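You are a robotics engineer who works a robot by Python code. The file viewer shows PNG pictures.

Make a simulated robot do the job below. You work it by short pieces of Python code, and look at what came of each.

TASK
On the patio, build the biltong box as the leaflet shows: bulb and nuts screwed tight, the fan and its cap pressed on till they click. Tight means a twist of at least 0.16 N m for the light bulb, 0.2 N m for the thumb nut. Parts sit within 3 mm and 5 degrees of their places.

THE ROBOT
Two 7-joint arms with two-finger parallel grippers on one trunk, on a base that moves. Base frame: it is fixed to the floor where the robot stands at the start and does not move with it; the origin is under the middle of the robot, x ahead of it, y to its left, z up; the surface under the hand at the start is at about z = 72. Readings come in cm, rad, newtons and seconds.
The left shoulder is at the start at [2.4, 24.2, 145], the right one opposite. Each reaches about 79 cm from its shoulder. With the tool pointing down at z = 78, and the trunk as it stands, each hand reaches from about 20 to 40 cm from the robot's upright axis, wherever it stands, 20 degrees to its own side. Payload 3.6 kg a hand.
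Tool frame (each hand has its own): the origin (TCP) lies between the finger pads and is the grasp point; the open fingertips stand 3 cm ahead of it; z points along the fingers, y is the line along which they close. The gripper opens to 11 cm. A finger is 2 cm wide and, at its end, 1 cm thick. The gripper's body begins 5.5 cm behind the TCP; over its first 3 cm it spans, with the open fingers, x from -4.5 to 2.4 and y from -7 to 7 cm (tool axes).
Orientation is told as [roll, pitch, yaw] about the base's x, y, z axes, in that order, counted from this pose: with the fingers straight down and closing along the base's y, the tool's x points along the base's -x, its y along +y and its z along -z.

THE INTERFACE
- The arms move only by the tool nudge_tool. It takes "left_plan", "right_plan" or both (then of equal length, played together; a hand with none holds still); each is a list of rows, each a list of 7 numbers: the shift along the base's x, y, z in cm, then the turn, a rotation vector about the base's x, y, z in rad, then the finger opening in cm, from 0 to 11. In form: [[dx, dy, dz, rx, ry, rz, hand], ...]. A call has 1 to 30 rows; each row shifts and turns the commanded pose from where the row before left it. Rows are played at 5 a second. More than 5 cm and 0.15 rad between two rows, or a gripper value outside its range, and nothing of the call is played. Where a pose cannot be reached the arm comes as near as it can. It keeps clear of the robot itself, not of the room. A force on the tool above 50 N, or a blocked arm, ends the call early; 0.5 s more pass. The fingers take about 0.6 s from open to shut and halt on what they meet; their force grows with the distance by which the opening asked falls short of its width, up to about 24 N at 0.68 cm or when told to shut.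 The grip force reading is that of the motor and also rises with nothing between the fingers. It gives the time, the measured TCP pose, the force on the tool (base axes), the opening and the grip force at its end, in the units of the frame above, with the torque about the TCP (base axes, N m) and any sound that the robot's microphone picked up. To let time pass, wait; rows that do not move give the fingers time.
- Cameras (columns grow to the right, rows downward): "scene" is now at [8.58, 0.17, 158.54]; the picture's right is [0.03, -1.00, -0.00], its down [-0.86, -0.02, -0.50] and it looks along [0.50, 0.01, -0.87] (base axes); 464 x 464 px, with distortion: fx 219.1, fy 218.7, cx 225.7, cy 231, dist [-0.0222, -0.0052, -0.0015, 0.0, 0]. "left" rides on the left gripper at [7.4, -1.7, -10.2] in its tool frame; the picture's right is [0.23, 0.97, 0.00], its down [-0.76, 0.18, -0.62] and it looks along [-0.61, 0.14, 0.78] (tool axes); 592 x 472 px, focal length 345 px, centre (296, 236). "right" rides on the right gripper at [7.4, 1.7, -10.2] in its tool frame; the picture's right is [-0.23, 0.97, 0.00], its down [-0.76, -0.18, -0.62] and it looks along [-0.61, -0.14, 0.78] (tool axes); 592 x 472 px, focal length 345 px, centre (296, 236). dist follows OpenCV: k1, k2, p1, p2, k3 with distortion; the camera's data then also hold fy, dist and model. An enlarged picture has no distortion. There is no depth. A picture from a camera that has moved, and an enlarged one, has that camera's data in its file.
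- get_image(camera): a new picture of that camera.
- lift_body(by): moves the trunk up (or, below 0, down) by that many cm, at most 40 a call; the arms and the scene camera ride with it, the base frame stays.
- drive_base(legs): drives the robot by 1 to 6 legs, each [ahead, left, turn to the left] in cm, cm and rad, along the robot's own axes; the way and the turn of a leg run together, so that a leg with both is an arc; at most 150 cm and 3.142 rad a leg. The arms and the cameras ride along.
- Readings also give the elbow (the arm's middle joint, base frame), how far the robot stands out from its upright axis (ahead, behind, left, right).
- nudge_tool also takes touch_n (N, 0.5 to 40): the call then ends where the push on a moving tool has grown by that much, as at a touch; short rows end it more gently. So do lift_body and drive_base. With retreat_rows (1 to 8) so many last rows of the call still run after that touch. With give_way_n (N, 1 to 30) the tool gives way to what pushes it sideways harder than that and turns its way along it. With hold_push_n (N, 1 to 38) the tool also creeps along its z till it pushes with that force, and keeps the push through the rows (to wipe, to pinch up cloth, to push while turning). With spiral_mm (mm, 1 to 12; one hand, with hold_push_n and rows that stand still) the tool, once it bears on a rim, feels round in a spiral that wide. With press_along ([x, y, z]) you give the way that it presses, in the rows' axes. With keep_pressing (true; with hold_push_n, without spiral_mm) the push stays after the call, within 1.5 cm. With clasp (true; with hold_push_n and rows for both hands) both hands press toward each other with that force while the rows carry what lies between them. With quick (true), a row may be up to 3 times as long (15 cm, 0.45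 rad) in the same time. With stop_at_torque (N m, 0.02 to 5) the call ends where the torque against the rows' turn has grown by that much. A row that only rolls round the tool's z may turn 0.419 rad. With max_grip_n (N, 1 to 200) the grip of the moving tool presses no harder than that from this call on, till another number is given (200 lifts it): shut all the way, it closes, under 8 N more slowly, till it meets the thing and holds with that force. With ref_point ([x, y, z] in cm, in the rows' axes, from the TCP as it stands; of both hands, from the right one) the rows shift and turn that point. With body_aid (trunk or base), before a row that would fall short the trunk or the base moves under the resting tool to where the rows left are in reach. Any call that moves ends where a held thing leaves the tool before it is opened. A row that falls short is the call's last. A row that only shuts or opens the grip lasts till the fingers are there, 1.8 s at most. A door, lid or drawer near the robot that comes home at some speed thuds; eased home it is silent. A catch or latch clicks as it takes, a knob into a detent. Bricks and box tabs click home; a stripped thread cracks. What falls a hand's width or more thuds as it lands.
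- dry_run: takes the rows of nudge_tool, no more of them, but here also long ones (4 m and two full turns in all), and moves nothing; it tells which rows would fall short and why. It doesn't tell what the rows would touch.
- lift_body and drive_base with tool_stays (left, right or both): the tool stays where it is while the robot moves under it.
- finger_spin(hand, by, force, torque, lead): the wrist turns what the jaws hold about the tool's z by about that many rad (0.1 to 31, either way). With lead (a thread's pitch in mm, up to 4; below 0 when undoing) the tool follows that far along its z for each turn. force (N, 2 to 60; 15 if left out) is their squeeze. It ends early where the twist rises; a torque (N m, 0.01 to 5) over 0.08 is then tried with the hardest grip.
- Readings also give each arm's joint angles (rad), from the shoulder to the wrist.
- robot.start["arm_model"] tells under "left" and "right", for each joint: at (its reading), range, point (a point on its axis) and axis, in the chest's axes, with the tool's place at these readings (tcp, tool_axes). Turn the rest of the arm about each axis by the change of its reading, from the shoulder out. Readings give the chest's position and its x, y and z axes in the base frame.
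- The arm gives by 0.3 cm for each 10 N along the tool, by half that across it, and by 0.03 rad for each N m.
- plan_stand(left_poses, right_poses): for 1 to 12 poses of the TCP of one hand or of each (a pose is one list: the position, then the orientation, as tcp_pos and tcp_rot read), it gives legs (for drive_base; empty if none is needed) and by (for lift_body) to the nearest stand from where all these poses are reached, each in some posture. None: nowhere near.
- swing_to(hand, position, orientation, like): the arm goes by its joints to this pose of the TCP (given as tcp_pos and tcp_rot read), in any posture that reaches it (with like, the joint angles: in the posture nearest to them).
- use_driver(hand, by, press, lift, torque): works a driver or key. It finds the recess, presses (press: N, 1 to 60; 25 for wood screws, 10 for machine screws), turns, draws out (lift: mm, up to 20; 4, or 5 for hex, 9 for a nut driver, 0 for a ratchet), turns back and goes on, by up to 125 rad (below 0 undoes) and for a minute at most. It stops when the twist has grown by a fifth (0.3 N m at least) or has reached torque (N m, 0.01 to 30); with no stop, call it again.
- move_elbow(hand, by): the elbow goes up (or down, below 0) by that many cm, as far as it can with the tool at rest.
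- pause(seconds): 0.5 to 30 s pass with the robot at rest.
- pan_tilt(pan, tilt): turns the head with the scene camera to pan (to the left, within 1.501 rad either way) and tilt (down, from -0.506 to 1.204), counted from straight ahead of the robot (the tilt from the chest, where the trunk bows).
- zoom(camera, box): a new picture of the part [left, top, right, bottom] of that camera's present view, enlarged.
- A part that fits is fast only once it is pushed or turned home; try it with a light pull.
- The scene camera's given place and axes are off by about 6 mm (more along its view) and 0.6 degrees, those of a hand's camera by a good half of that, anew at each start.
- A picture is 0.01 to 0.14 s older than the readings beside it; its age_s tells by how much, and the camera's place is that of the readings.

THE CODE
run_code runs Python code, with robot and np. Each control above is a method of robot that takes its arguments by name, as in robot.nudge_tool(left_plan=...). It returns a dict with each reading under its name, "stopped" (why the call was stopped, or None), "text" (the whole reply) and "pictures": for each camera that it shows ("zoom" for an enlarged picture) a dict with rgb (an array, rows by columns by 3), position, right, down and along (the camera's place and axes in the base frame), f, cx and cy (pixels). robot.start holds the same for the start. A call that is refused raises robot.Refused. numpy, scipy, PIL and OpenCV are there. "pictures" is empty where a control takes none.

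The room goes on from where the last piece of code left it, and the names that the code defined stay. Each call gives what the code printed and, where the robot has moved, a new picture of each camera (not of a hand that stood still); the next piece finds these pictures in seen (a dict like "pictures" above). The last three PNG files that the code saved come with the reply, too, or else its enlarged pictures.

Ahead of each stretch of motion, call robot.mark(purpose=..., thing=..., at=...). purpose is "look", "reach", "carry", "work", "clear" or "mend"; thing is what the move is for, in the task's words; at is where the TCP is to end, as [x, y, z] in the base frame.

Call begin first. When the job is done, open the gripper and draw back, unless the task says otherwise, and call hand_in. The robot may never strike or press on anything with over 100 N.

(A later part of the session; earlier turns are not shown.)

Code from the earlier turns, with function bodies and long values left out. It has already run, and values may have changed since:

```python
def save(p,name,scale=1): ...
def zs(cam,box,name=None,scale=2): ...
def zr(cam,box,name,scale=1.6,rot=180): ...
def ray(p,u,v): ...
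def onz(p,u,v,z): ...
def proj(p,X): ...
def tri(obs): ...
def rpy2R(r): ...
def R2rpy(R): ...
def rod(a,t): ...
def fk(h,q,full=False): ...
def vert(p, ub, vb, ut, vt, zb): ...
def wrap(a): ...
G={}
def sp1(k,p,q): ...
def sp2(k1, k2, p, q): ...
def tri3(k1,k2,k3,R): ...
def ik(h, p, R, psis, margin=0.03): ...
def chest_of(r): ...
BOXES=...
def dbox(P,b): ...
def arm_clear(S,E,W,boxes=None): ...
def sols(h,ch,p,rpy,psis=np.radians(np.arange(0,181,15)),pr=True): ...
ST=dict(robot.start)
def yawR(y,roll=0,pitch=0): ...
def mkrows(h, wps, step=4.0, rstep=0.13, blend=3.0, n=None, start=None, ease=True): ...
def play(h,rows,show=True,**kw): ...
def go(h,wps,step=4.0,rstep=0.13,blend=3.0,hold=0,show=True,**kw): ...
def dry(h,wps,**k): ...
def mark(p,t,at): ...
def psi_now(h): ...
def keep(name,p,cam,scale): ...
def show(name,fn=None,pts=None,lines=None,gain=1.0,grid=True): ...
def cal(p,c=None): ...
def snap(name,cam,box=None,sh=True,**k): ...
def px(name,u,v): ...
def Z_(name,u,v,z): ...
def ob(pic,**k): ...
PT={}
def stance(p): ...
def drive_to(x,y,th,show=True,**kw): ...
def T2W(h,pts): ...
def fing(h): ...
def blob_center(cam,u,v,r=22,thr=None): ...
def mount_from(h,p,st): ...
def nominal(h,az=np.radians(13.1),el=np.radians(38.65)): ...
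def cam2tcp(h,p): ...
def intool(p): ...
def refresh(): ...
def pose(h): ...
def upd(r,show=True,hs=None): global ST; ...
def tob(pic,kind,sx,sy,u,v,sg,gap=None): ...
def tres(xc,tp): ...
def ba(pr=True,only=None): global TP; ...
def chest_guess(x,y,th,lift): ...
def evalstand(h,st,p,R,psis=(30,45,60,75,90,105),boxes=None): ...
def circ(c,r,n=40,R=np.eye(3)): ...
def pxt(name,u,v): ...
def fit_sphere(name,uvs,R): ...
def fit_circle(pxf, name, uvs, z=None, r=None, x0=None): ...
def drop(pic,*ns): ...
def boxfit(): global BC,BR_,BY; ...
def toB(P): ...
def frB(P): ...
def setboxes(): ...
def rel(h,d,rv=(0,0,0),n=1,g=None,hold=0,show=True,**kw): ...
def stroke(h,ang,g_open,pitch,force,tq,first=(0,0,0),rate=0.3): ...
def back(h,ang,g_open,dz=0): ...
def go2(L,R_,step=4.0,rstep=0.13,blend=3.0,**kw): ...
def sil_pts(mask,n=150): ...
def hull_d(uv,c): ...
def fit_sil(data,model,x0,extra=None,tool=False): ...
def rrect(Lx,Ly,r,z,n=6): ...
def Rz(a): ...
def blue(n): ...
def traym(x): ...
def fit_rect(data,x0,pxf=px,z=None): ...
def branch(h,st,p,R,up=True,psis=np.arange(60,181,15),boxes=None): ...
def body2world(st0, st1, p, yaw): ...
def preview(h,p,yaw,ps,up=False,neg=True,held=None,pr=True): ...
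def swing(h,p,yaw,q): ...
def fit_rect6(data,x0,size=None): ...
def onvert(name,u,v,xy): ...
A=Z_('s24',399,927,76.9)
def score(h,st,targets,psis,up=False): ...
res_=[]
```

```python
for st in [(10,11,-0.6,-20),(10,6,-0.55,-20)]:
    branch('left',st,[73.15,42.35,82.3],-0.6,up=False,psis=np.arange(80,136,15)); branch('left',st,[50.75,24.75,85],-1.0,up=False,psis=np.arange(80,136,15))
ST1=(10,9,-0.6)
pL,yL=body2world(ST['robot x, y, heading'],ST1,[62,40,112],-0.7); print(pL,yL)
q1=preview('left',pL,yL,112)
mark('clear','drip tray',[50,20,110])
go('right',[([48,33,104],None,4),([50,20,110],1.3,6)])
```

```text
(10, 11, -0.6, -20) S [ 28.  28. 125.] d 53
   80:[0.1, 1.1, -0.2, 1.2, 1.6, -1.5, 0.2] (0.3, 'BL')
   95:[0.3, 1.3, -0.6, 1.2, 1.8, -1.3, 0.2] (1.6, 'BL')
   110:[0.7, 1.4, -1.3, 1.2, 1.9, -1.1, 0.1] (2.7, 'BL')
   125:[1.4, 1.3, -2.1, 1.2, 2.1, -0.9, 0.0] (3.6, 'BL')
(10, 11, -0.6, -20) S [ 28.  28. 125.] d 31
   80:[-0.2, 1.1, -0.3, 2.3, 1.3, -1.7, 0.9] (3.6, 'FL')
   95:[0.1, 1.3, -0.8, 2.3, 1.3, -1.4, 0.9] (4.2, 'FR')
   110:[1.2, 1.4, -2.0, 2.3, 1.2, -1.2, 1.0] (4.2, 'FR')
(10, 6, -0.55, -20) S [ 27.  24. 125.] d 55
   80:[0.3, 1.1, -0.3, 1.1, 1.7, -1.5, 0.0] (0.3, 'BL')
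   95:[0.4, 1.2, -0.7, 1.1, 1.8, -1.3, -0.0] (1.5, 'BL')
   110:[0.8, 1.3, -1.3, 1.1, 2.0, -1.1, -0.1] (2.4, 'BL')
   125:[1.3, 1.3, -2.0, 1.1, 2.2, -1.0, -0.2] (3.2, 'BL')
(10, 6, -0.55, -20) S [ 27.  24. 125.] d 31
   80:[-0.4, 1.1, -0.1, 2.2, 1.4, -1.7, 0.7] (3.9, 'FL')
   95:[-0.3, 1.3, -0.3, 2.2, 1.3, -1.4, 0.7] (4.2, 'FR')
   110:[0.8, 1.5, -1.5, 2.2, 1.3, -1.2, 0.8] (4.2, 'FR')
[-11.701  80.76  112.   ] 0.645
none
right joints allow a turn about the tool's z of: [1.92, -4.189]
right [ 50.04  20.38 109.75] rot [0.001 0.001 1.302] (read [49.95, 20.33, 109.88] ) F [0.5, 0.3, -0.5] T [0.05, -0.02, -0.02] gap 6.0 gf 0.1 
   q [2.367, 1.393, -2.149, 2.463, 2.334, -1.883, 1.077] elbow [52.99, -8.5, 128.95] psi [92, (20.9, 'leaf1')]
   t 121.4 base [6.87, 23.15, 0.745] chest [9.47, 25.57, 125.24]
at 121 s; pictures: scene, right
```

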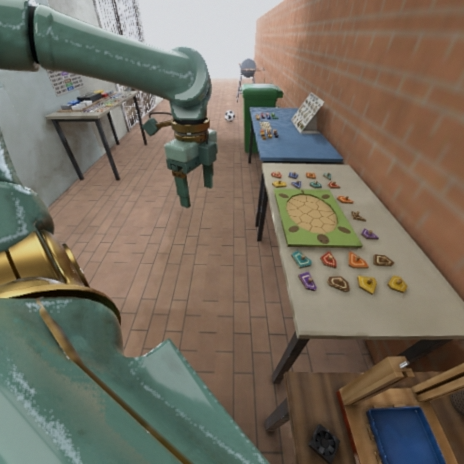

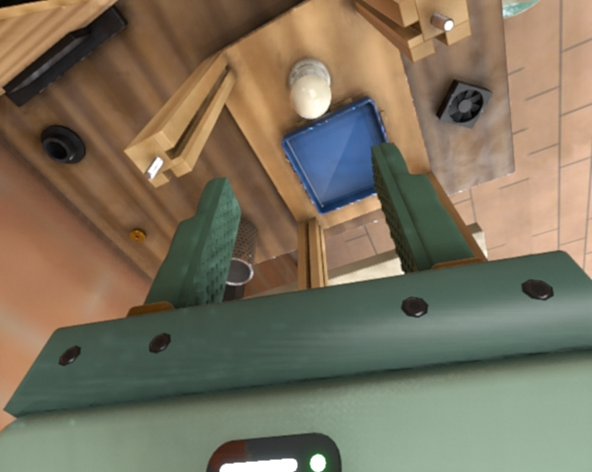

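```python
def axis_d(name,u,v,ax=(1.03,2.08)):
    o,d=ray(*px(name,u,v)); t=((np.array(ax)-o[:2])@d[:2])/(d[:2]@d[:2]); P=o+t*d
    return round(float(np.linalg.norm(P[:2]-ax)),1),round(float(P[2])),round(float(np.degrees(np.arctan2(P[1]-ax[1],P[0]-ax[0]))))
print([axis_d('r19',*uv) for uv in [(520,450),(600,510),(650,552),(720,578),(770,612),(830,620),(880,665)]])
print([axis_d('l19',*uv) for uv in [(370,465),(290,515),(200,540),(130,560),(60,590)]])
for st in [(11,10,-0.35,-20),(11,13,-0.4,-20)]:
    branch('left',st,[73.15,42.35,82.3],-0.6,up=False,psis=np.arange(80,136,15)); branch('left',st,[50.75,24.75,85],-1.0,up=False,psis=np.arange(80,136,15))
ST1=(11,11,-0.38)
pL,yL=body2world(ST['robot x, y, heading'],ST1,[60,38,111],-0.7); print(pL,yL)
q1=preview('left',pL,yL,112)
```

```text
[(18.6, 38, 5), (15.8, 51, 8), (14.6, 59, 9), (11.9, 64, 12), (10.8, 69, 13), (8.4, 72, 15), (8.1, 77, 16)]
[(16.7, 49, -31), (14.8, 59, -33), (11.9, 66, -36), (10.0, 71, -37), (8.7, 76, -39)]
(11, 10, -0.35, -20) S [ 24.  31. 125.] d 55
   80:[0.8, 0.9, -1.0, 1.0, 1.7, -1.5, 0.2] (0.3, 'BL')
   95:[1.0, 1.0, -1.4, 1.0, 1.8, -1.3, 0.1] (1.4, 'BL')
   110:[1.3, 1.0, -1.8, 1.0, 2.0, -1.2, 0.1] (2.3, 'BL')
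   125:[1.5, 0.9, -2.2, 1.0, 2.2, -1.0, -0.0] (3.0, 'BL')
(11, 10, -0.35, -20) S [ 24.  31. 125.] d 34
   80:[0.6, 1.1, -1.1, 2.1, 1.4, -1.7, 0.9] (3.2, 'FL')
   95:[1.1, 1.1, -1.6, 2.1, 1.4, -1.5, 0.9] (4.2, 'FR')
   110:[1.5, 1.0, -2.2, 2.1, 1.4, -1.2, 1.0] (4.2, 'FR')
   125:[1.8, 0.9, -2.5, 2.1, 1.3, -1.0, 1.0] (4.2, 'FR')
(11, 13, -0.4, -20) S [ 26.  33. 125.] d 54
   80:[0.8, 1.0, -0.9, 1.1, 1.7, -1.5, 0.3] (0.3, 'BL')
   95:[1.0, 1.1, -1.3, 1.1, 1.8, -1.3, 0.2] (1.5, 'BL')
   110:[1.3, 1.1, -1.8, 1.1, 1.9, -1.1, 0.2] (2.5, 'BL')
   125:[1.5, 1.0, -2.2, 1.1, 2.1, -1.0, 0.1] (3.4, 'BL')
(11, 13, -0.4, -20) S [ 26.  33. 125.] d 34
   80:[0.6, 1.0, -1.1, 2.1, 1.4, -1.7, 1.0] (3.5, 'FL')
   95:[1.1, 1.1, -1.7, 2.1, 1.4, -1.5, 1.0] (4.2, 'FR')
   110:[1.5, 1.0, -2.2, 2.1, 1.4, -1.2, 1.1] (4.2, 'FR')
   125:[1.8, 0.8, -2.5, 2.1, 1.3, -1.0, 1.1] (4.2, 'FR')
[  3.636  79.003 111.   ] 0.42500000000000004
none
at 121 s; pictures: none, as the robot has not moved
```

```python
for p,y in (([66,38,110],-0.7),([72,42,104],-0.6),([73,42.3,95],-0.6)):
    branch('left',(11,11,-0.38,-20),p,y,up=False,psis=np.arange(45,151,15)); branch('left',(11,11,-0.38,-20),p,y,up=True,psis=np.arange(45,151,15))
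```

```text
(11, 11, -0.38, -20) S [ 25.  31. 125.] d 42
   60:[0.8, 1.2, -0.3, 1.8, 2.5, -2.7, 1.2] (12.4, 'FL')
   75:[1.2, 1.4, -0.9, 1.8, 2.3, -2.3, 0.9] (17.2, 'FL')
   90:[2.2, 1.4, -2.1, 1.8, 2.3, -1.9, 0.7] (21.1, 'FL')
(11, 11, -0.38, -20) S [ 25.  31. 125.] d 42
   90:[-0.9, 1.8, 1.1, 1.8, 2.3, -1.9, 0.7] (21.1, 'FL')
   105:[-0.4, 1.9, 0.4, 1.8, 2.3, -1.6, 0.5] (23.5, 'wall')
   120:[-0.3, 2.1, 0.1, 1.8, 2.4, -1.4, 0.4] (23.5, 'wall')
   135:[-0.3, 2.3, -0.1, 1.8, 2.5, -1.2, 0.2] (23.5, 'wall')
   150:[-0.3, 2.5, -0.2, 1.8, 2.7, -1.0, -0.1] (23.5, 'wall')
(11, 11, -0.38, -20) S [ 25.  31. 125.] d 48
   45:[0.7, 1.0, -0.1, 1.5, 2.2, -2.7, 1.0] (6.2, 'FL')
   60:[0.8, 1.1, -0.4, 1.5, 2.1, -2.4, 0.8] (10.5, 'FL')
   75:[1.1, 1.3, -0.9, 1.5, 2.1, -2.1, 0.6] (15.0, 'FL')
   90:[1.7, 1.3, -1.7, 1.5, 2.2, -1.8, 0.5] (17.5, 'wall')
   105:[2.2, 1.2, -2.4, 1.5, 2.2, -1.6, 0.4] (17.5, 'wall')
(11, 11, -0.38, -20) S [ 25.  31. 125.] d 48
   105:[-0.9, 1.9, 0.8, 1.5, 2.2, -1.6, 0.4] (17.5, 'wall')
   120:[-0.7, 2.1, 0.4, 1.5, 2.4, -1.4, 0.3] (17.5, 'wall')
   135:[-0.6, 2.2, 0.1, 1.5, 2.5, -1.2, 0.1] (17.5, 'wall')
   150:[-0.6, 2.4, -0.1, 1.5, 2.8, -1.0, -0.1] (17.5, 'wall')
(11, 11, -0.38, -20) S [ 25.  31. 125.] d 50
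   45:[0.6, 0.9, -0.1, 1.4, 1.7, -2.3, 0.6] (2.4, 'FL')
   60:[0.7, 1.0, -0.4, 1.4, 1.8, -2.1, 0.5] (6.4, 'FL')
   75:[0.9, 1.2, -0.8, 1.4, 1.9, -1.9, 0.5] (9.9, 'BL')
   90:[1.2, 1.2, -1.3, 1.4, 2.0, -1.6, 0.4] (11.4, 'BL')
   105:[1.7, 1.2, -2.0, 1.4, 2.1, -1.4, 0.3] (11.8, 'BL')
   120:[2.0, 1.1, -2.5, 1.4, 2.2, -1.2, 0.2] (11.8, 'BL')
(11, 11, -0.38, -20) S [ 25.  31. 125.] d 50
   135:[-1.0, 2.2, 0.3, 1.4, 2.4, -1.0, 0.1] (11.8, 'BL')
   150:[-0.9, 2.3, 0.1, 1.4, 2.7, -0.9, -0.1] (11.8, 'BL')
at 121 s; pictures: none, as the robot has not moved
```

```python
pL,yL=body2world(ST['robot x, y, heading'],ST1,[70,41,109],-0.6); print(pL,yL)
q1=preview('left',pL,yL,96)
print(body2world(ST1,ST['robot x, y, heading'],pose('right')[0],1.3))
mark('reach','bulb guard',[73.15,42.35,82])
if q1 is not None:
    r=swing('left',pL,yL,q1)
    r=drive_to(*ST1)
    r=upd(robot.pan_tilt(pan=0.55,tilt=0.75),False)
```

```text
[  5.241  89.319 109.   ] 0.525
to [ 2.31  1.31 -2.27  1.6   2.29 -1.81  0.58]
   [  6.  78. 116.] tilt 0 elbow [-19.  67. 143.] low 113.0 (47.8, 'FL')
   [  1.  81. 116.] tilt 5 elbow [-24.  65. 140.] low 113.0 (53.4, 'FL')
   [ -2.  83. 114.] tilt 10 elbow [-27.  65. 136.] low 111.0 (55.7, 'table')
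   [ -3.  84. 110.] tilt 14 elbow [-28.  65. 131.] low 108.0 (54.2, 'table')
   [ -2.  84. 107.] tilt 17 elbow [-28.  66. 128.] low 105.0 (51.8, 'table')
   [  1.  84. 105.] tilt 18 elbow [-26.  68. 125.] low 103.0 (49.5, 'table')
   [  3.  85. 105.] tilt 15 elbow [-23.  71. 125.] low 102.0 (48.6, 'table')
   [  5.  87. 106.] tilt 9 elbow [-21.  72. 126.] low 103.0 (50.0, 'table')
   [  5.  89. 109.] tilt 0 elbow [-19.  73. 130.] low 106.0 (53.9, 'table')
(array([ 27.116, -29.143, 109.753]), 0.17500000000000004)
left [  5.11  89.28 108.97] rot [ 0.    -0.001  0.526] (read [5.27, 89.37, 108.94] ) F [0.4, 0.3, -0.4] T [-0.01, -0.06, 0.04] gap 8.07 gf 0.0 
   q [1.775, 1.358, -1.618, 1.602, 2.255, -1.995, 0.689] elbow [-18.78, 73.16, 126.03] psi [85, (46.5, 'FL')]
   t 125.4 base [6.87, 23.14, 0.745] chest [9.35, 25.53, 125.47]
left [ 69.63  41.96 109.09] rot [-0.002 -0.001 -0.581] (read [69.59, 42.04, 108.93] ) F [-0.7, 0.6, 0.4] T [0.02, 0.01, -0.01] gap 8.07 gf 0.1 
   q [1.775, 1.358, -1.618, 1.604, 2.255, -1.993, 0.689] elbow [44.1, 56.45, 125.99] psi [85, (19.7, 'FL')]
right [ 27.83 -28.79 109.78] rot [ 0.003 -0.     0.193] (read [27.83, -28.73, 109.85] ) F [-0.8, 0.3, -0.4] T [-0.01, -0.01, 0.0] gap 6.0 gf 0.0 
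   q [2.349, 1.395, -2.143, 2.463, 2.323, -1.88, 1.073] elbow [3.31, -44.12, 129.25] psi [92, (26.5, 'leaf1')]
   t 128.8 base [11.28, 11.22, -0.367] chest [14.34, 9.77, 125.37]
at 130 s; pictures: scene, right, left
```

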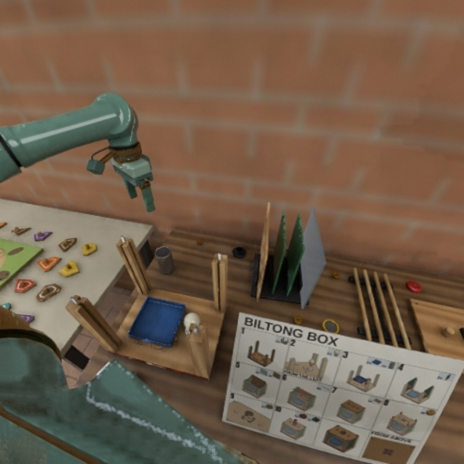

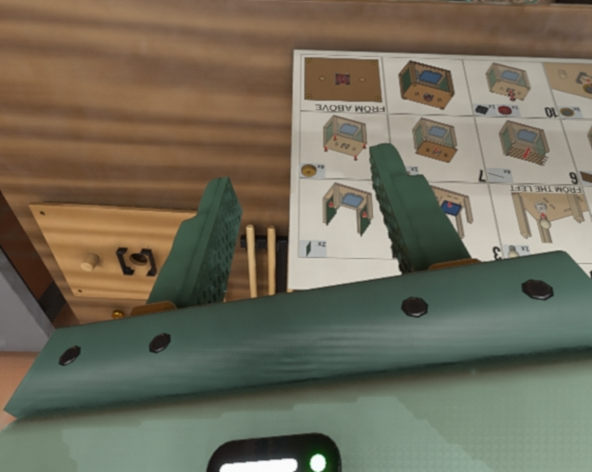

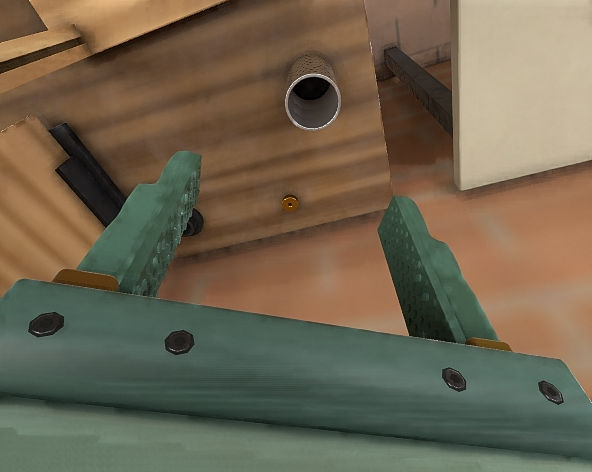

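```python
snap('l25','left',[260,40,370,145])
zr('right',[285,40,480,200],'a.png'); zr('right',[440,45,592,250],'b.png')
```

```text
at 130 s; pictures: l25.png, a.png, b.png
```

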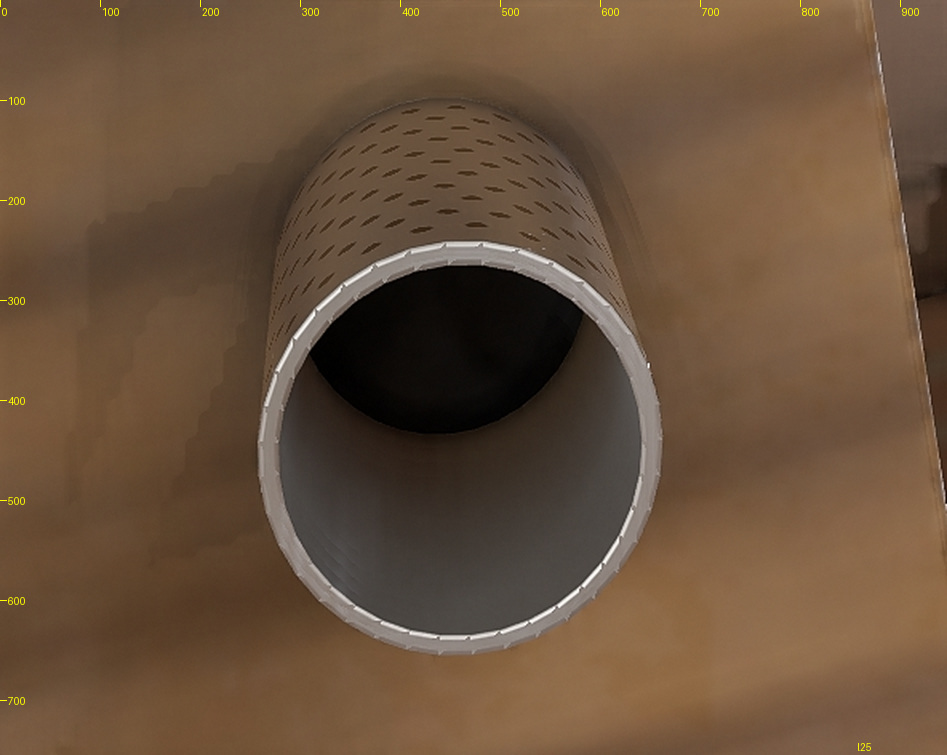

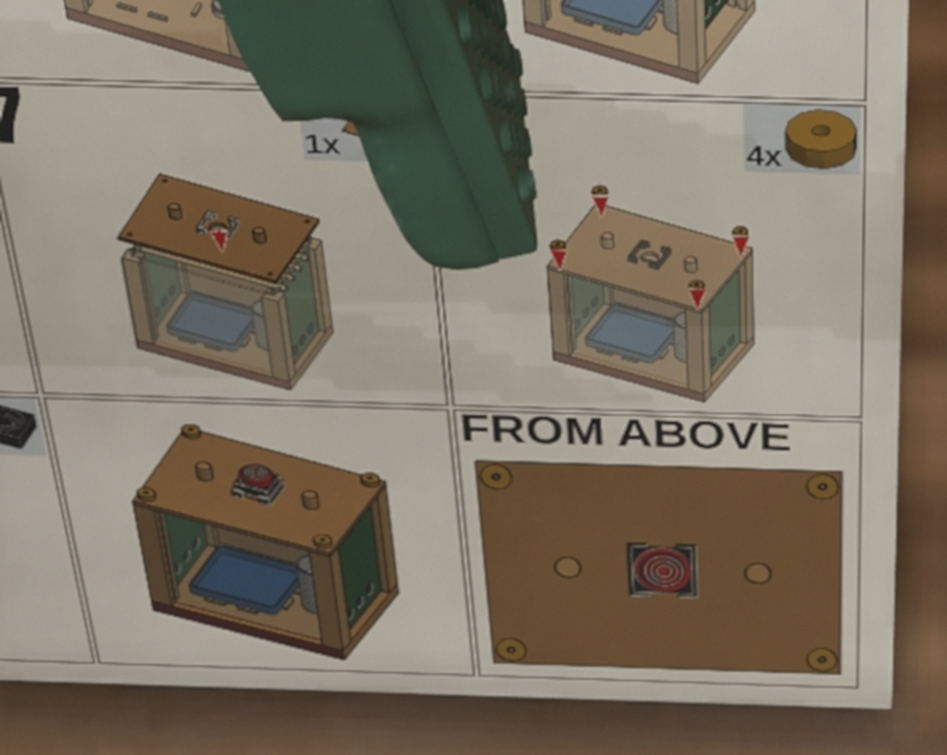

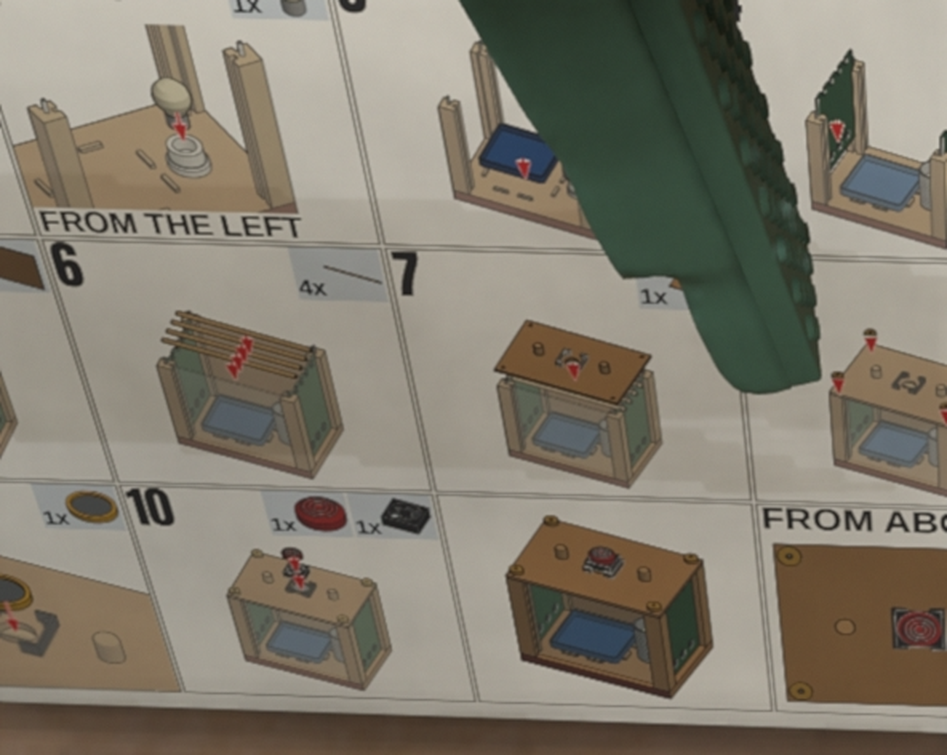

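```python
for z in (81.6,82,82.4): print(z,fit_circle(px,'l25',[(258,450),(462,241),(662,445),(457,655)],z=z),fit_circle(px,'l25',[(279,450),(462,265),(641,447),(457,635)],z=z)[0])
print('bottom',fit_circle(px,'l25',[(312,352),(360,410),(437,434),(520,405),(582,318)],z=72.3,x0=[73,42,2.6]),fit_circle(px,'l25',[(300,190),(360,119),(440,98),(520,118),(587,178)],z=72.3,x0=[73,42,3]))
GD=np.array([73.15,42.4,82.0])
go('left',[([73,42.4,103],-1.3,8),([GD[0],GD[1],92],-1.5,8)])
snap('l26','left',[200,30,400,230])
```

```text
81.6 (array([73.453, 42.357,  2.949]), np.float64(0.0005230513746785626)) [73.452 42.358  2.64 ]
82 (array([73.332, 42.383,  2.917]), np.float64(0.0005174235483664802)) [73.331 42.384  2.611]
82.4 (array([73.21 , 42.409,  2.885]), np.float64(0.0005117957220495128)) [73.209 42.41   2.583]
bottom (array([73.315, 42.403,  2.559]), np.float64(0.02409696358359481)) (array([73.33 , 42.428,  2.933]), np.float64(0.05222621646259018))
left joints allow a turn about the tool's z of: [2.443, -3.665]
left [73.1  42.49 92.  ] rot [ 0.002 -0.001 -1.499] (read [73.1, 42.54, 91.96] ) F [-0.3, 0.0, 0.1] T [0.0, 0.04, 0.02] gap 8.07 gf 0.0 
   q [1.339, 1.171, -1.587, 1.281, 1.958, -1.457, -0.597] elbow [47.69, 52.45, 120.97] psi [98, (9.5, 'BL')]
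   t 132.6 base [11.28, 11.23, -0.367] chest [14.25, 9.83, 125.7]
at 133 s; pictures: scene, left, l26.png
```

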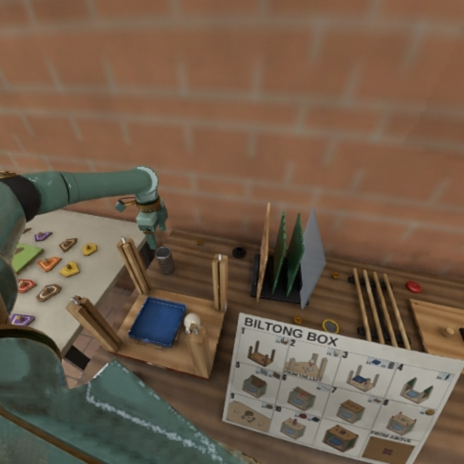

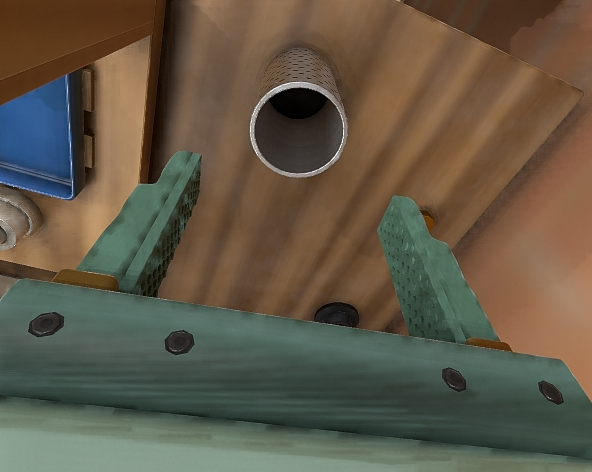

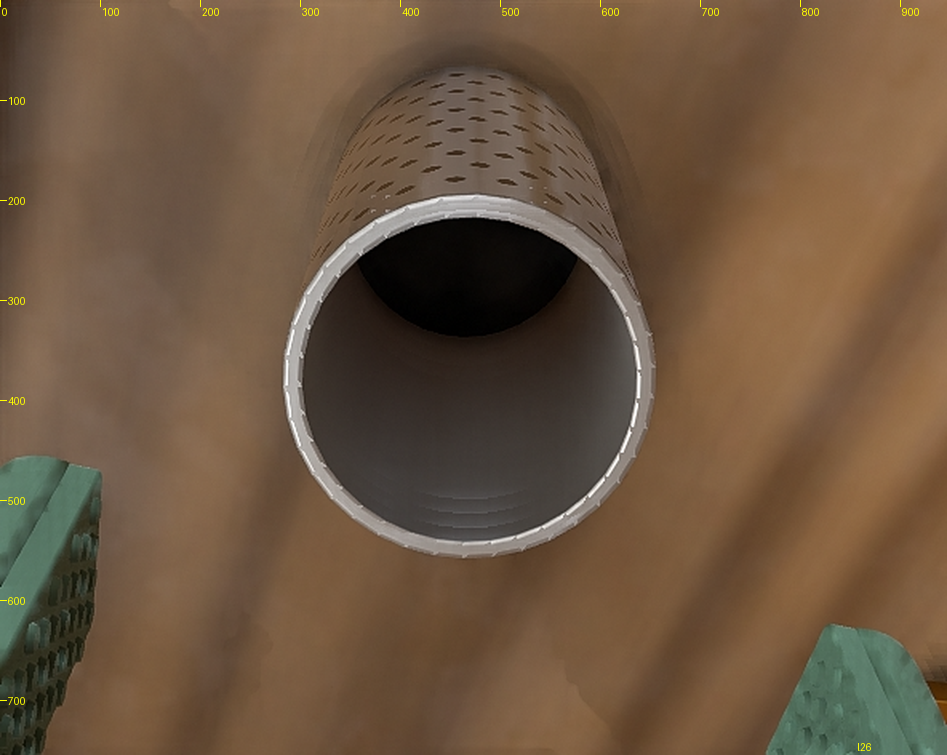

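```python
for z in (81.6,82,82.4): print(z,fit_circle(px,'l26',[(283,378),(470,194),(656,378),(470,558)],z=z))
for z in (74.8,75.2,75.6,76.0): print(z,'flange',fit_circle(px,'l11',[(182,365),(260,160),(460,71),(660,160),(735,365)],z=z,x0=[50.8,24.7,2.6]),'step',fit_circle(px,'l11',[(208,400),(300,205),(460,143),(640,205),(712,400)],z=z,x0=[50.8,24.7,2.4]))
go('left',[([73.3,42.4,82.6],-1.5,7.6)],step=3)
```

```text
81.6 (array([73.322, 42.3  ,  2.973]), np.float64(0.00439346337904345))
82 (array([73.272, 42.451,  2.914]), np.float64(0.004306446268726116))
82.4 (array([73.222, 42.602,  2.856]), np.float64(0.004219429160929433))
74.8 flange (array([50.983, 24.629,  2.659]), np.float64(0.025548033419243943)) step (array([51.324, 24.454,  2.455]), np.float64(0.04324420645606386))
75.2 flange (array([50.85 , 24.712,  2.604]), np.float64(0.02502335676304357)) step (array([51.183, 24.542,  2.405]), np.float64(0.0423561170777762))
75.6 flange (array([50.716, 24.796,  2.549]), np.float64(0.024498679796778777)) step (array([51.043, 24.629,  2.354]), np.float64(0.04146802291618501))
76.0 flange (array([50.583, 24.879,  2.495]), np.float64(0.023974002480894097)) step (array([50.903, 24.716,  2.304]), np.float64(0.04057992468619398))
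left joints allow a turn about the tool's z of: [2.269, -3.84]
left [73.27 42.59 82.49] rot [ 0.     0.    -1.498] (read [73.36, 42.7, 82.58] ) F [-0.8, -0.3, 0.6] T [0.0, 0.0, 0.02] gap 7.73 gf 0.0 
   q [1.14, 1.011, -1.569, 1.023, 1.904, -1.23, -0.782] elbow [49.07, 49.15, 115.85] psi [103, (2.2, 'BL')]
   t 134.0 base [11.28, 11.23, -0.367] chest [14.25, 9.83, 125.7]
at 134 s; pictures: scene, left
```

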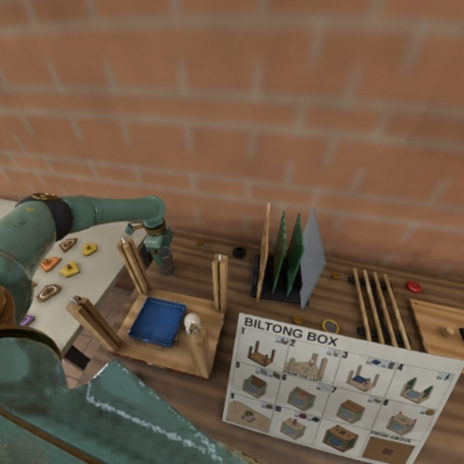

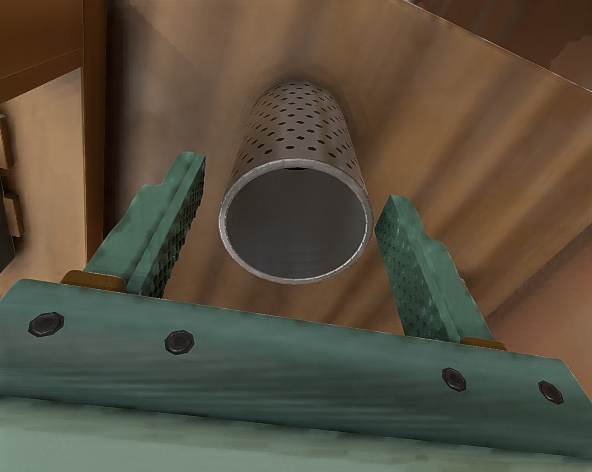

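```python
play('left',[[0,-0.1,0,0,0,0,6.4],[0,0,0,0,0,0,0]],max_grip_n=20)
PG=pose('left')
mark('carry','bulb guard',[50.75,24.75,85])
dry('left',[([73.2,42.3,100],-1.5,0),([70,36,108],-1.5,0),([60,31,104],-1.5,0),([52,26,100],-1.5,0)])
go('left',[([73.2,42.4,96],-1.5,0)],step=3.5)
snap('l27','left',[190,60,400,300])
```

```text
left joints allow a turn about the tool's z of: [2.269, -3.84]
left [73.22 42.26 82.61] rot [-0.001 -0.    -1.499] (read [73.32, 42.44, 82.6] ) F [0.8, 0.7, -0.5] T [0.0, 0.03, 0.0] gap 5.69 gf 18.2 
   q [1.141, 1.009, -1.569, 1.026, 1.902, -1.234, -0.773] elbow [49.07, 49.15, 115.85] psi [103, (2.2, 'BL')]
   t 135.1 base [11.28, 11.23, -0.367] chest [14.25, 9.82, 125.7]
15 rows: every row is in reach
left joints allow a turn about the tool's z of: [2.443, -3.665]
left [73.32 42.44 96.05] rot [-0.     0.001 -1.498] (read [73.56, 42.4, 96.03] ) F [-0.7, 0.8, -0.9] T [0.0, 0.0, 0.0] gap 5.69 gf 18.0 
   q [1.428, 1.206, -1.576, 1.332, 2.012, -1.587, -0.534] elbow [47.52, 53.19, 122.02] psi [95, (12.8, 'BL')]
   t 136.7 base [11.28, 11.23, -0.367] chest [14.32, 9.85, 125.56]
at 137 s; pictures: scene, left, l27.png
```

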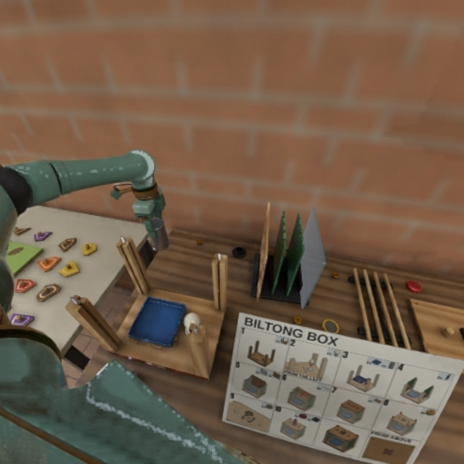

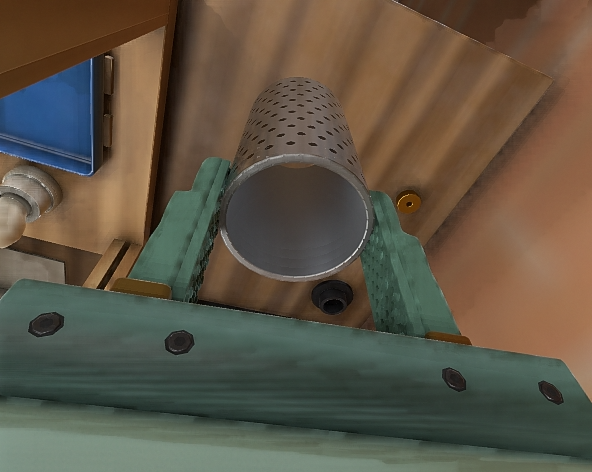

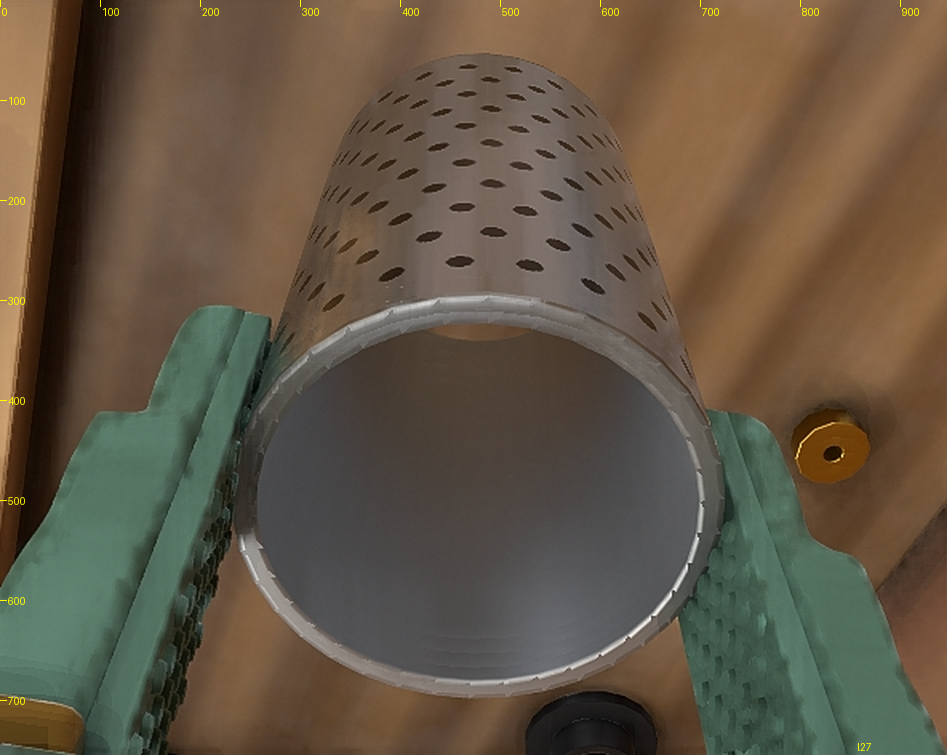

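```python
print('top',fit_circle(pxt,'l27',[(236,500),(485,292),(724,500),(480,698)],r=2.915,x0=[0,0,0.5]))
for z in (10.1,10.3,10.5): print(z,'bot',fit_circle(pxt,'l27',[(482,53),(400,73),(570,76),(362,105),(603,108)],z=z,x0=[0,0,2.9]),onz(*pxt('l27',482,53),z),onz(*pxt('l27',485,341),z))
ob('l27',nutA=(833,454,2))
go('left',[([71,40,98],-1.5,0),([54,27.3,98],-1.5,0),([50.75,24.75,96],-1.5,0)])
snap('l28','left',[200,0,400,200])
```

```text
top (array([0.059, 0.017, 0.605]), np.float64(0.03749035757481023))
10.1 bot (array([0.093, 0.034, 2.977]), np.float64(0.025987700027219063)) [ 2.972 -0.633 10.1  ] [-2.293  0.67  10.1  ]
10.3 bot (array([0.018, 0.051, 3.007]), np.float64(0.026248805457903313)) [ 2.926 -0.622 10.3  ] [-2.392  0.694 10.3  ]
10.5 bot (array([-0.058,  0.069,  3.037]), np.float64(0.026509909052124137)) [ 2.88  -0.611 10.5  ] [-2.491  0.718 10.5  ]
left joints allow a turn about the tool's z of: [3.491, -2.443]
left [50.76 24.64 95.91] rot [-0.002  0.002 -1.508] (read [50.75, 24.78, 95.87] ) F [-0.3, -0.3, -1.3] T [-0.05, 0.0, 0.05] gap 5.69 gf 17.9 
   q [1.426, 1.187, -1.717, 2.344, 1.738, -1.644, 0.548] elbow [47.56, 52.81, 121.46] psi [95, (11.7, 'BR')]
   t 139.2 base [11.28, 11.24, -0.367] chest [14.44, 9.93, 125.45]
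at 139 s; pictures: scene, left, l28.png
```

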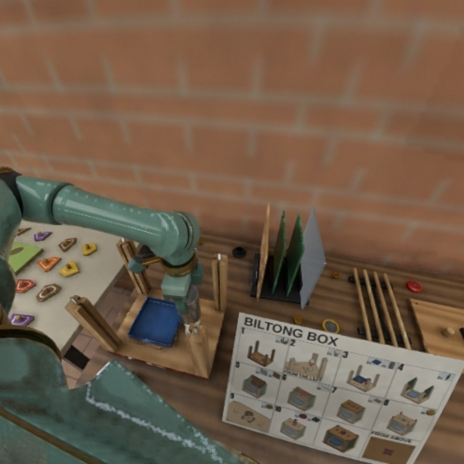

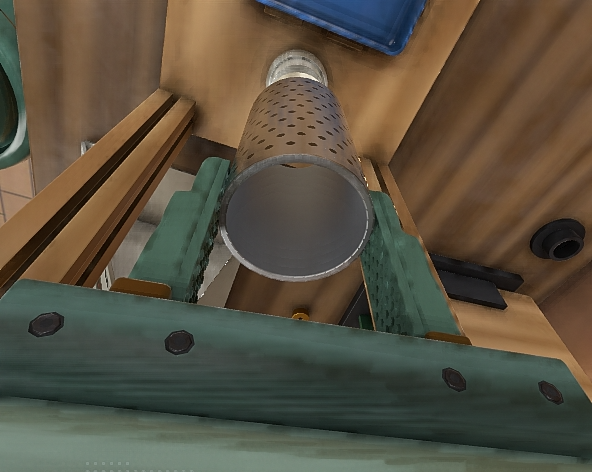

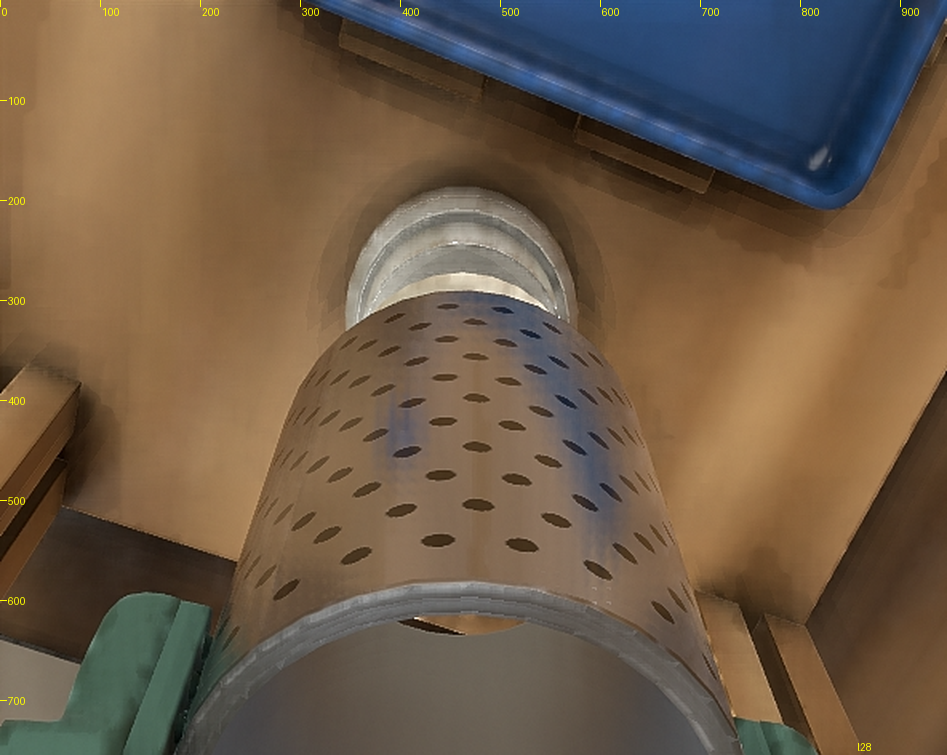

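```python
for z in (74.8,75.2): print(z,fit_circle(px,'l28',[(462,186),(346,305),(577,312),(380,220),(545,222)],z=z,x0=[50.7,24.7,2.6]))
print('guard bottom',T2W('left',[0.09,0,10.3]))
print('bulb near edge',Z_('l28',462,272,81.9))
```

```text
74.8 (array([50.75 , 24.589,  2.585]), np.float64(0.01670168902811131))
75.2 (array([50.722, 24.685,  2.551]), np.float64(0.01648573537927822))
guard bottom [[50.736 24.741 85.615]]
bulb near edge [50.063 26.958 81.9  ]
at 139 s; pictures: none, as the robot has not moved
```

```python
r=play('left',[[0,-0.1,-0.8,0,0,0,0]]+[[0,0,-1.0,0,0,0,0]]*7+[[0,0,-0.3,0,0,0,0]]*13,touch_n=3)
print('guard bottom',T2W('left',[0.09,0,10.3]))
snap('l29','left',[190,20,410,300])
```

```text
STOPPED: stopped in row 19 (left hand): the force on the tool changed by as much as was asked; the commanded pose now lies on the row's line, as far along as the tool got
left joints allow a turn about the tool's z of: [3.491, -2.443] | stopped in row 19 (left hand): the force on the tool changed by as much as was asked; the commanded pose now lies on the row's line, as far along as the tool got
left [50.76 24.62 85.45] rot [-0.001  0.002 -1.507] (read [50.79, 24.67, 85.37] ) F [0.2, 1.1, 0.7] T [0.04, 0.07, -0.02] gap 5.69 gf 18.0 
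   q [1.171, 1.077, -1.768, 2.133, 1.405, -1.408, 0.452] elbow [48.29, 50.78, 116.57] psi [98, (4.2, 'BR')]
   t 145.0 base [11.28, 11.23, -0.367] chest [14.4, 9.94, 125.46]
guard bottom [[50.746 24.731 75.151]]
at 145 s; pictures: scene, left, l29.png
```

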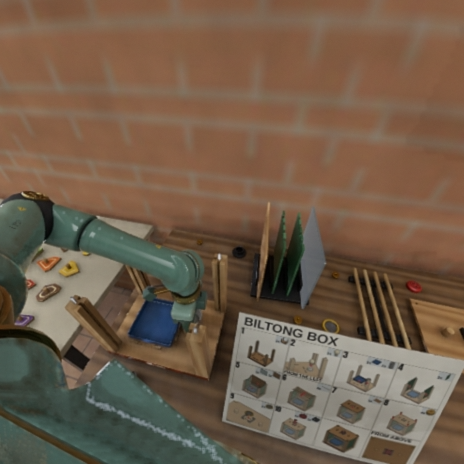

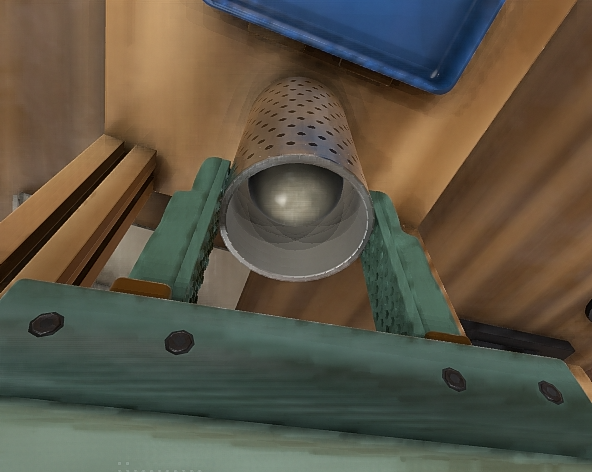

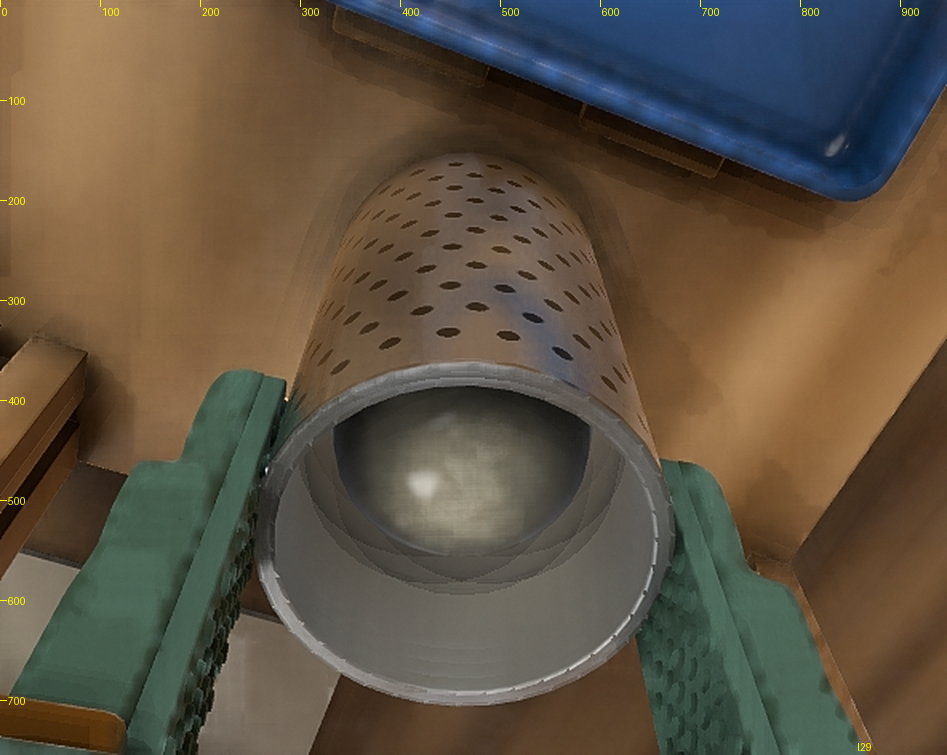

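```python
ZT=72.1
BOXES.pop('guard',None)
def rng(h,st,p,y):
    c,Rc=chest_guess(*st); R=yawR(y) if np.isscalar(y) else y; p=np.array(p,float); o={False:[],True:[]}
    for ps,q,E in ik(h,Rc.T@(p-c),Rc.T@R,np.radians(np.arange(20,171,10)),0.08):
        if q[5]<0: o[bool(q[1]>np.pi/2)].append((round(np.degrees(ps)),q))
    S=c+Rc@G[h]['S']; s=lambda L:('%d-%d'%(L[0][0],L[-1][0])+' '+str(np.round(L[len(L)//2][1],1).tolist())) if L else '-'
    print(st,np.round(p),'y',round(float(y),2) if np.isscalar(y) else '','d %.0f'%np.linalg.norm(S-p+19*R[:,2]),'down',s(o[False]),'| up',s(o[True]))
for lf in (-12,-6):
    for p in ([77,1.9,96],[77,1.9,125],[77,-8,96],[77,-8,125]): rng('left',(10,-6,-0.66,lf),p,0)
    for p,y in (([50.5,18.8],0),([51.6,45.5],0),([41.8,32.5],-1.6),([60.4,31.8],-1.6)):
        for z in (97,125): rng('left',(7,8,0,lf),p+[z],y)
```

```text
(10, -6, -0.66, -12) [77.  2. 96.] y 0.0 d 53 down 20-130 [0.9, 1.0, -1.0, 1.2, 1.7, -1.6, 1.3] | up -
(10, -6, -0.66, -12) [ 77.   2. 125.] y 0.0 d 51 down 70-110 [2.1, 1.1, -1.9, 1.3, 2.5, -2.1, 1.6] | up 90-130 [-0.7, 2.2, 0.7, 1.3, 2.6, -1.8, 1.4]
(10, -6, -0.66, -12) [77. -8. 96.] y 0.0 d 55 down 20-130 [1.1, 0.8, -1.2, 1.0, 1.8, -1.6, 1.4] | up -
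(10, -6, -0.66, -12) [ 77.  -8. 125.] y 0.0 d 53 down 60-120 [1.9, 0.8, -1.7, 1.2, 2.4, -2.1, 1.7] | up 110-120 [-0.9, 2.4, 0.8, 1.2, 2.7, -1.7, 1.4]
(7, 8, 0, -12) [50. 19. 97.] y 0.0 d 45 down 20-130 [1.2, 0.5, -1.5, 1.7, 1.7, -1.8, 1.7] | up -
(7, 8, 0, -12) [ 50.  19. 125.] y 0.0 d 43 down 70-140 [2.1, 0.5, -1.8, 1.8, 2.5, -1.8, 1.7] | up -
(7, 8, 0, -12) [52. 46. 97.] y 0.0 d 46 down 20-120 [0.7, 0.9, -0.8, 1.6, 1.7, -1.9, 1.1] | up -
(7, 8, 0, -12) [ 52.  46. 125.] y 0.0 d 44 down 70-110 [2.1, 1.1, -1.8, 1.7, 2.5, -2.1, 1.3] | up 90-130 [-0.6, 2.2, 0.7, 1.7, 2.5, -1.7, 1.0]
(7, 8, 0, -12) [42. 32. 97.] y -1.6 d 35 down 40-120 [0.9, 1.0, -1.2, 2.1, 1.6, -1.8, 0.0] | up -
(7, 8, 0, -12) [ 42.  32. 125.] y -1.6 d 32 down 80-120 [2.3, 1.0, -1.9, 2.2, 2.6, -1.9, 0.1] | up 100-130 [-0.5, 2.3, 0.7, 2.2, 2.6, -1.5, -0.2]
(7, 8, 0, -12) [60. 32. 97.] y -1.6 d 52 down 20-130 [1.2, 0.6, -1.4, 1.3, 1.7, -1.7, -0.4] | up -
(7, 8, 0, -12) [ 60.  32. 125.] y -1.6 d 50 down 70-130 [2.0, 0.6, -1.8, 1.4, 2.5, -2.0, -0.2] | up -
(10, -6, -0.66, -6) [77.  2. 96.] y 0.0 d 56 down 20-140 [0.9, 0.9, -1.0, 1.0, 1.6, -1.5, 1.1] | up -
(10, -6, -0.66, -6) [ 77.   2. 125.] y 0.0 d 51 down 60-110 [1.8, 1.1, -1.7, 1.4, 2.3, -2.0, 1.6] | up 110-140 [-0.7, 2.3, 0.4, 1.4, 2.6, -1.4, 1.1]
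(10, -6, -0.66, -6) [77. -8. 96.] y 0.0 d 58 down 20-140 [1.0, 0.6, -1.2, 0.7, 1.7, -1.5, 1.2] | up -
(10, -6, -0.66, -6) [ 77.  -8. 125.] y 0.0 d 53 down 50-120 [1.7, 0.9, -1.6, 1.2, 2.3, -2.0, 1.6] | up 120-130 [-1.0, 2.5, 0.6, 1.2, 2.7, -1.5, 1.3]
(7, 8, 0, -6) [50. 19. 97.] y 0.0 d 48 down 20-130 [1.1, 0.4, -1.5, 1.5, 1.6, -1.6, 1.6] | up -
(7, 8, 0, -6) [ 50.  19. 125.] y 0.0 d 43 down 70-140 [2.0, 0.5, -1.9, 1.8, 2.4, -1.6, 1.7] | up -
(7, 8, 0, -6) [52. 46. 97.] y 0.0 d 49 down 20-130 [0.8, 0.9, -1.1, 1.4, 1.6, -1.6, 0.9] | up -
(7, 8, 0, -6) [ 52.  46. 125.] y 0.0 d 44 down 70-110 [1.8, 1.1, -1.7, 1.7, 2.3, -2.0, 1.3] | up 100-140 [-0.7, 2.2, 0.6, 1.7, 2.4, -1.5, 0.9]
(7, 8, 0, -6) [42. 32. 97.] y -1.6 d 39 down 20-120 [0.5, 0.8, -1.0, 1.9, 1.4, -1.8, -0.1] | up -
(7, 8, 0, -6) [ 42.  32. 125.] y -1.6 d 32 down 70-120 [2.1, 1.0, -1.9, 2.2, 2.3, -1.8, 0.1] | up 110-130 [-0.7, 2.3, 0.7, 2.2, 2.3, -1.4, -0.2]
(7, 8, 0, -6) [60. 32. 97.] y -1.6 d 55 down 20-130 [1.1, 0.5, -1.4, 1.0, 1.6, -1.5, -0.6] | up -
(7, 8, 0, -6) [ 60.  32. 125.] y -1.6 d 50 down 60-130 [1.8, 0.6, -1.8, 1.4, 2.4, -1.9, -0.3] | up -
at 145 s; pictures: none, as the robot has not moved
```

```python
mark('clear','bulb guard',[51,25,108])
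play('left',[[0,0,0,0,0,0,7.2],[0,0,0,0,0,0,7.2]],show=False,max_grip_n=200)
go('left',[([50.75,24.7,90],None,7.2),([51.5,26,98],-1.2,5)],show=False)
snap('l30','left',[100,0,500,300],lines=[circ([50.74,24.63,84.75],2.92)])
mark('reach','side panel',[77,1.9,96])
r=upd(robot.lift_body(by=10),False)
PICK=(10,-4,-0.62)
r=drive_to(*PICK)
go('left',[([65,1,108],-0.5,3),([76,1.9,105],0.0,2.4)])
```

```text
left [ 52.85  -0.27 107.93] rot [ 0.005 -0.004 -1.462] (read [52.95, -0.12, 107.94] ) F [-0.8, -1.0, 0.7] T [0.01, -0.02, 0.01] gap 5.0 gf 0.1 
   q [1.208, 1.21, -1.426, 2.288, 1.861, -1.789, 0.799] elbow [53.85, 28.95, 129.82] psi [89, (21.9, 'leaf1')]
right [ 15.78 -47.06 119.85] rot [ 0.004 -0.002 -0.063] (read [15.91, -47.07, 119.85] ) F [-0.7, 0.3, 0.1] T [0.03, -0.01, -0.03] gap 6.0 gf 0.0 
   q [1.7, 1.375, -1.51, 2.395, 2.372, -2.035, 1.147] elbow [-11.48, -55.19, 136.08] psi [87, (43.9, 'leaf1')]
   t 150.9 base [10.03, -4.51, -0.628] chest [11.26, -5.19, 135.17]
left joints allow a turn about the tool's z of: [4.363, -1.571]
left [ 75.97   2.14 105.04] rot [ 0.    -0.     0.005] (read [76.04, 2.25, 105.02] ) F [-0.1, 0.3, -0.6] T [0.01, 0.0, 0.0] gap 2.37 gf 0.1 
   q [1.267, 0.997, -1.391, 1.288, 1.936, -1.691, 1.428] elbow [56.56, 22.75, 128.95] psi [88, (13.5, 'wall')]
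   t 153.8 base [10.05, -4.46, -0.628] chest [11.28, -5.04, 135.12]
at 154 s; pictures: scene, right, left, l30.png
```

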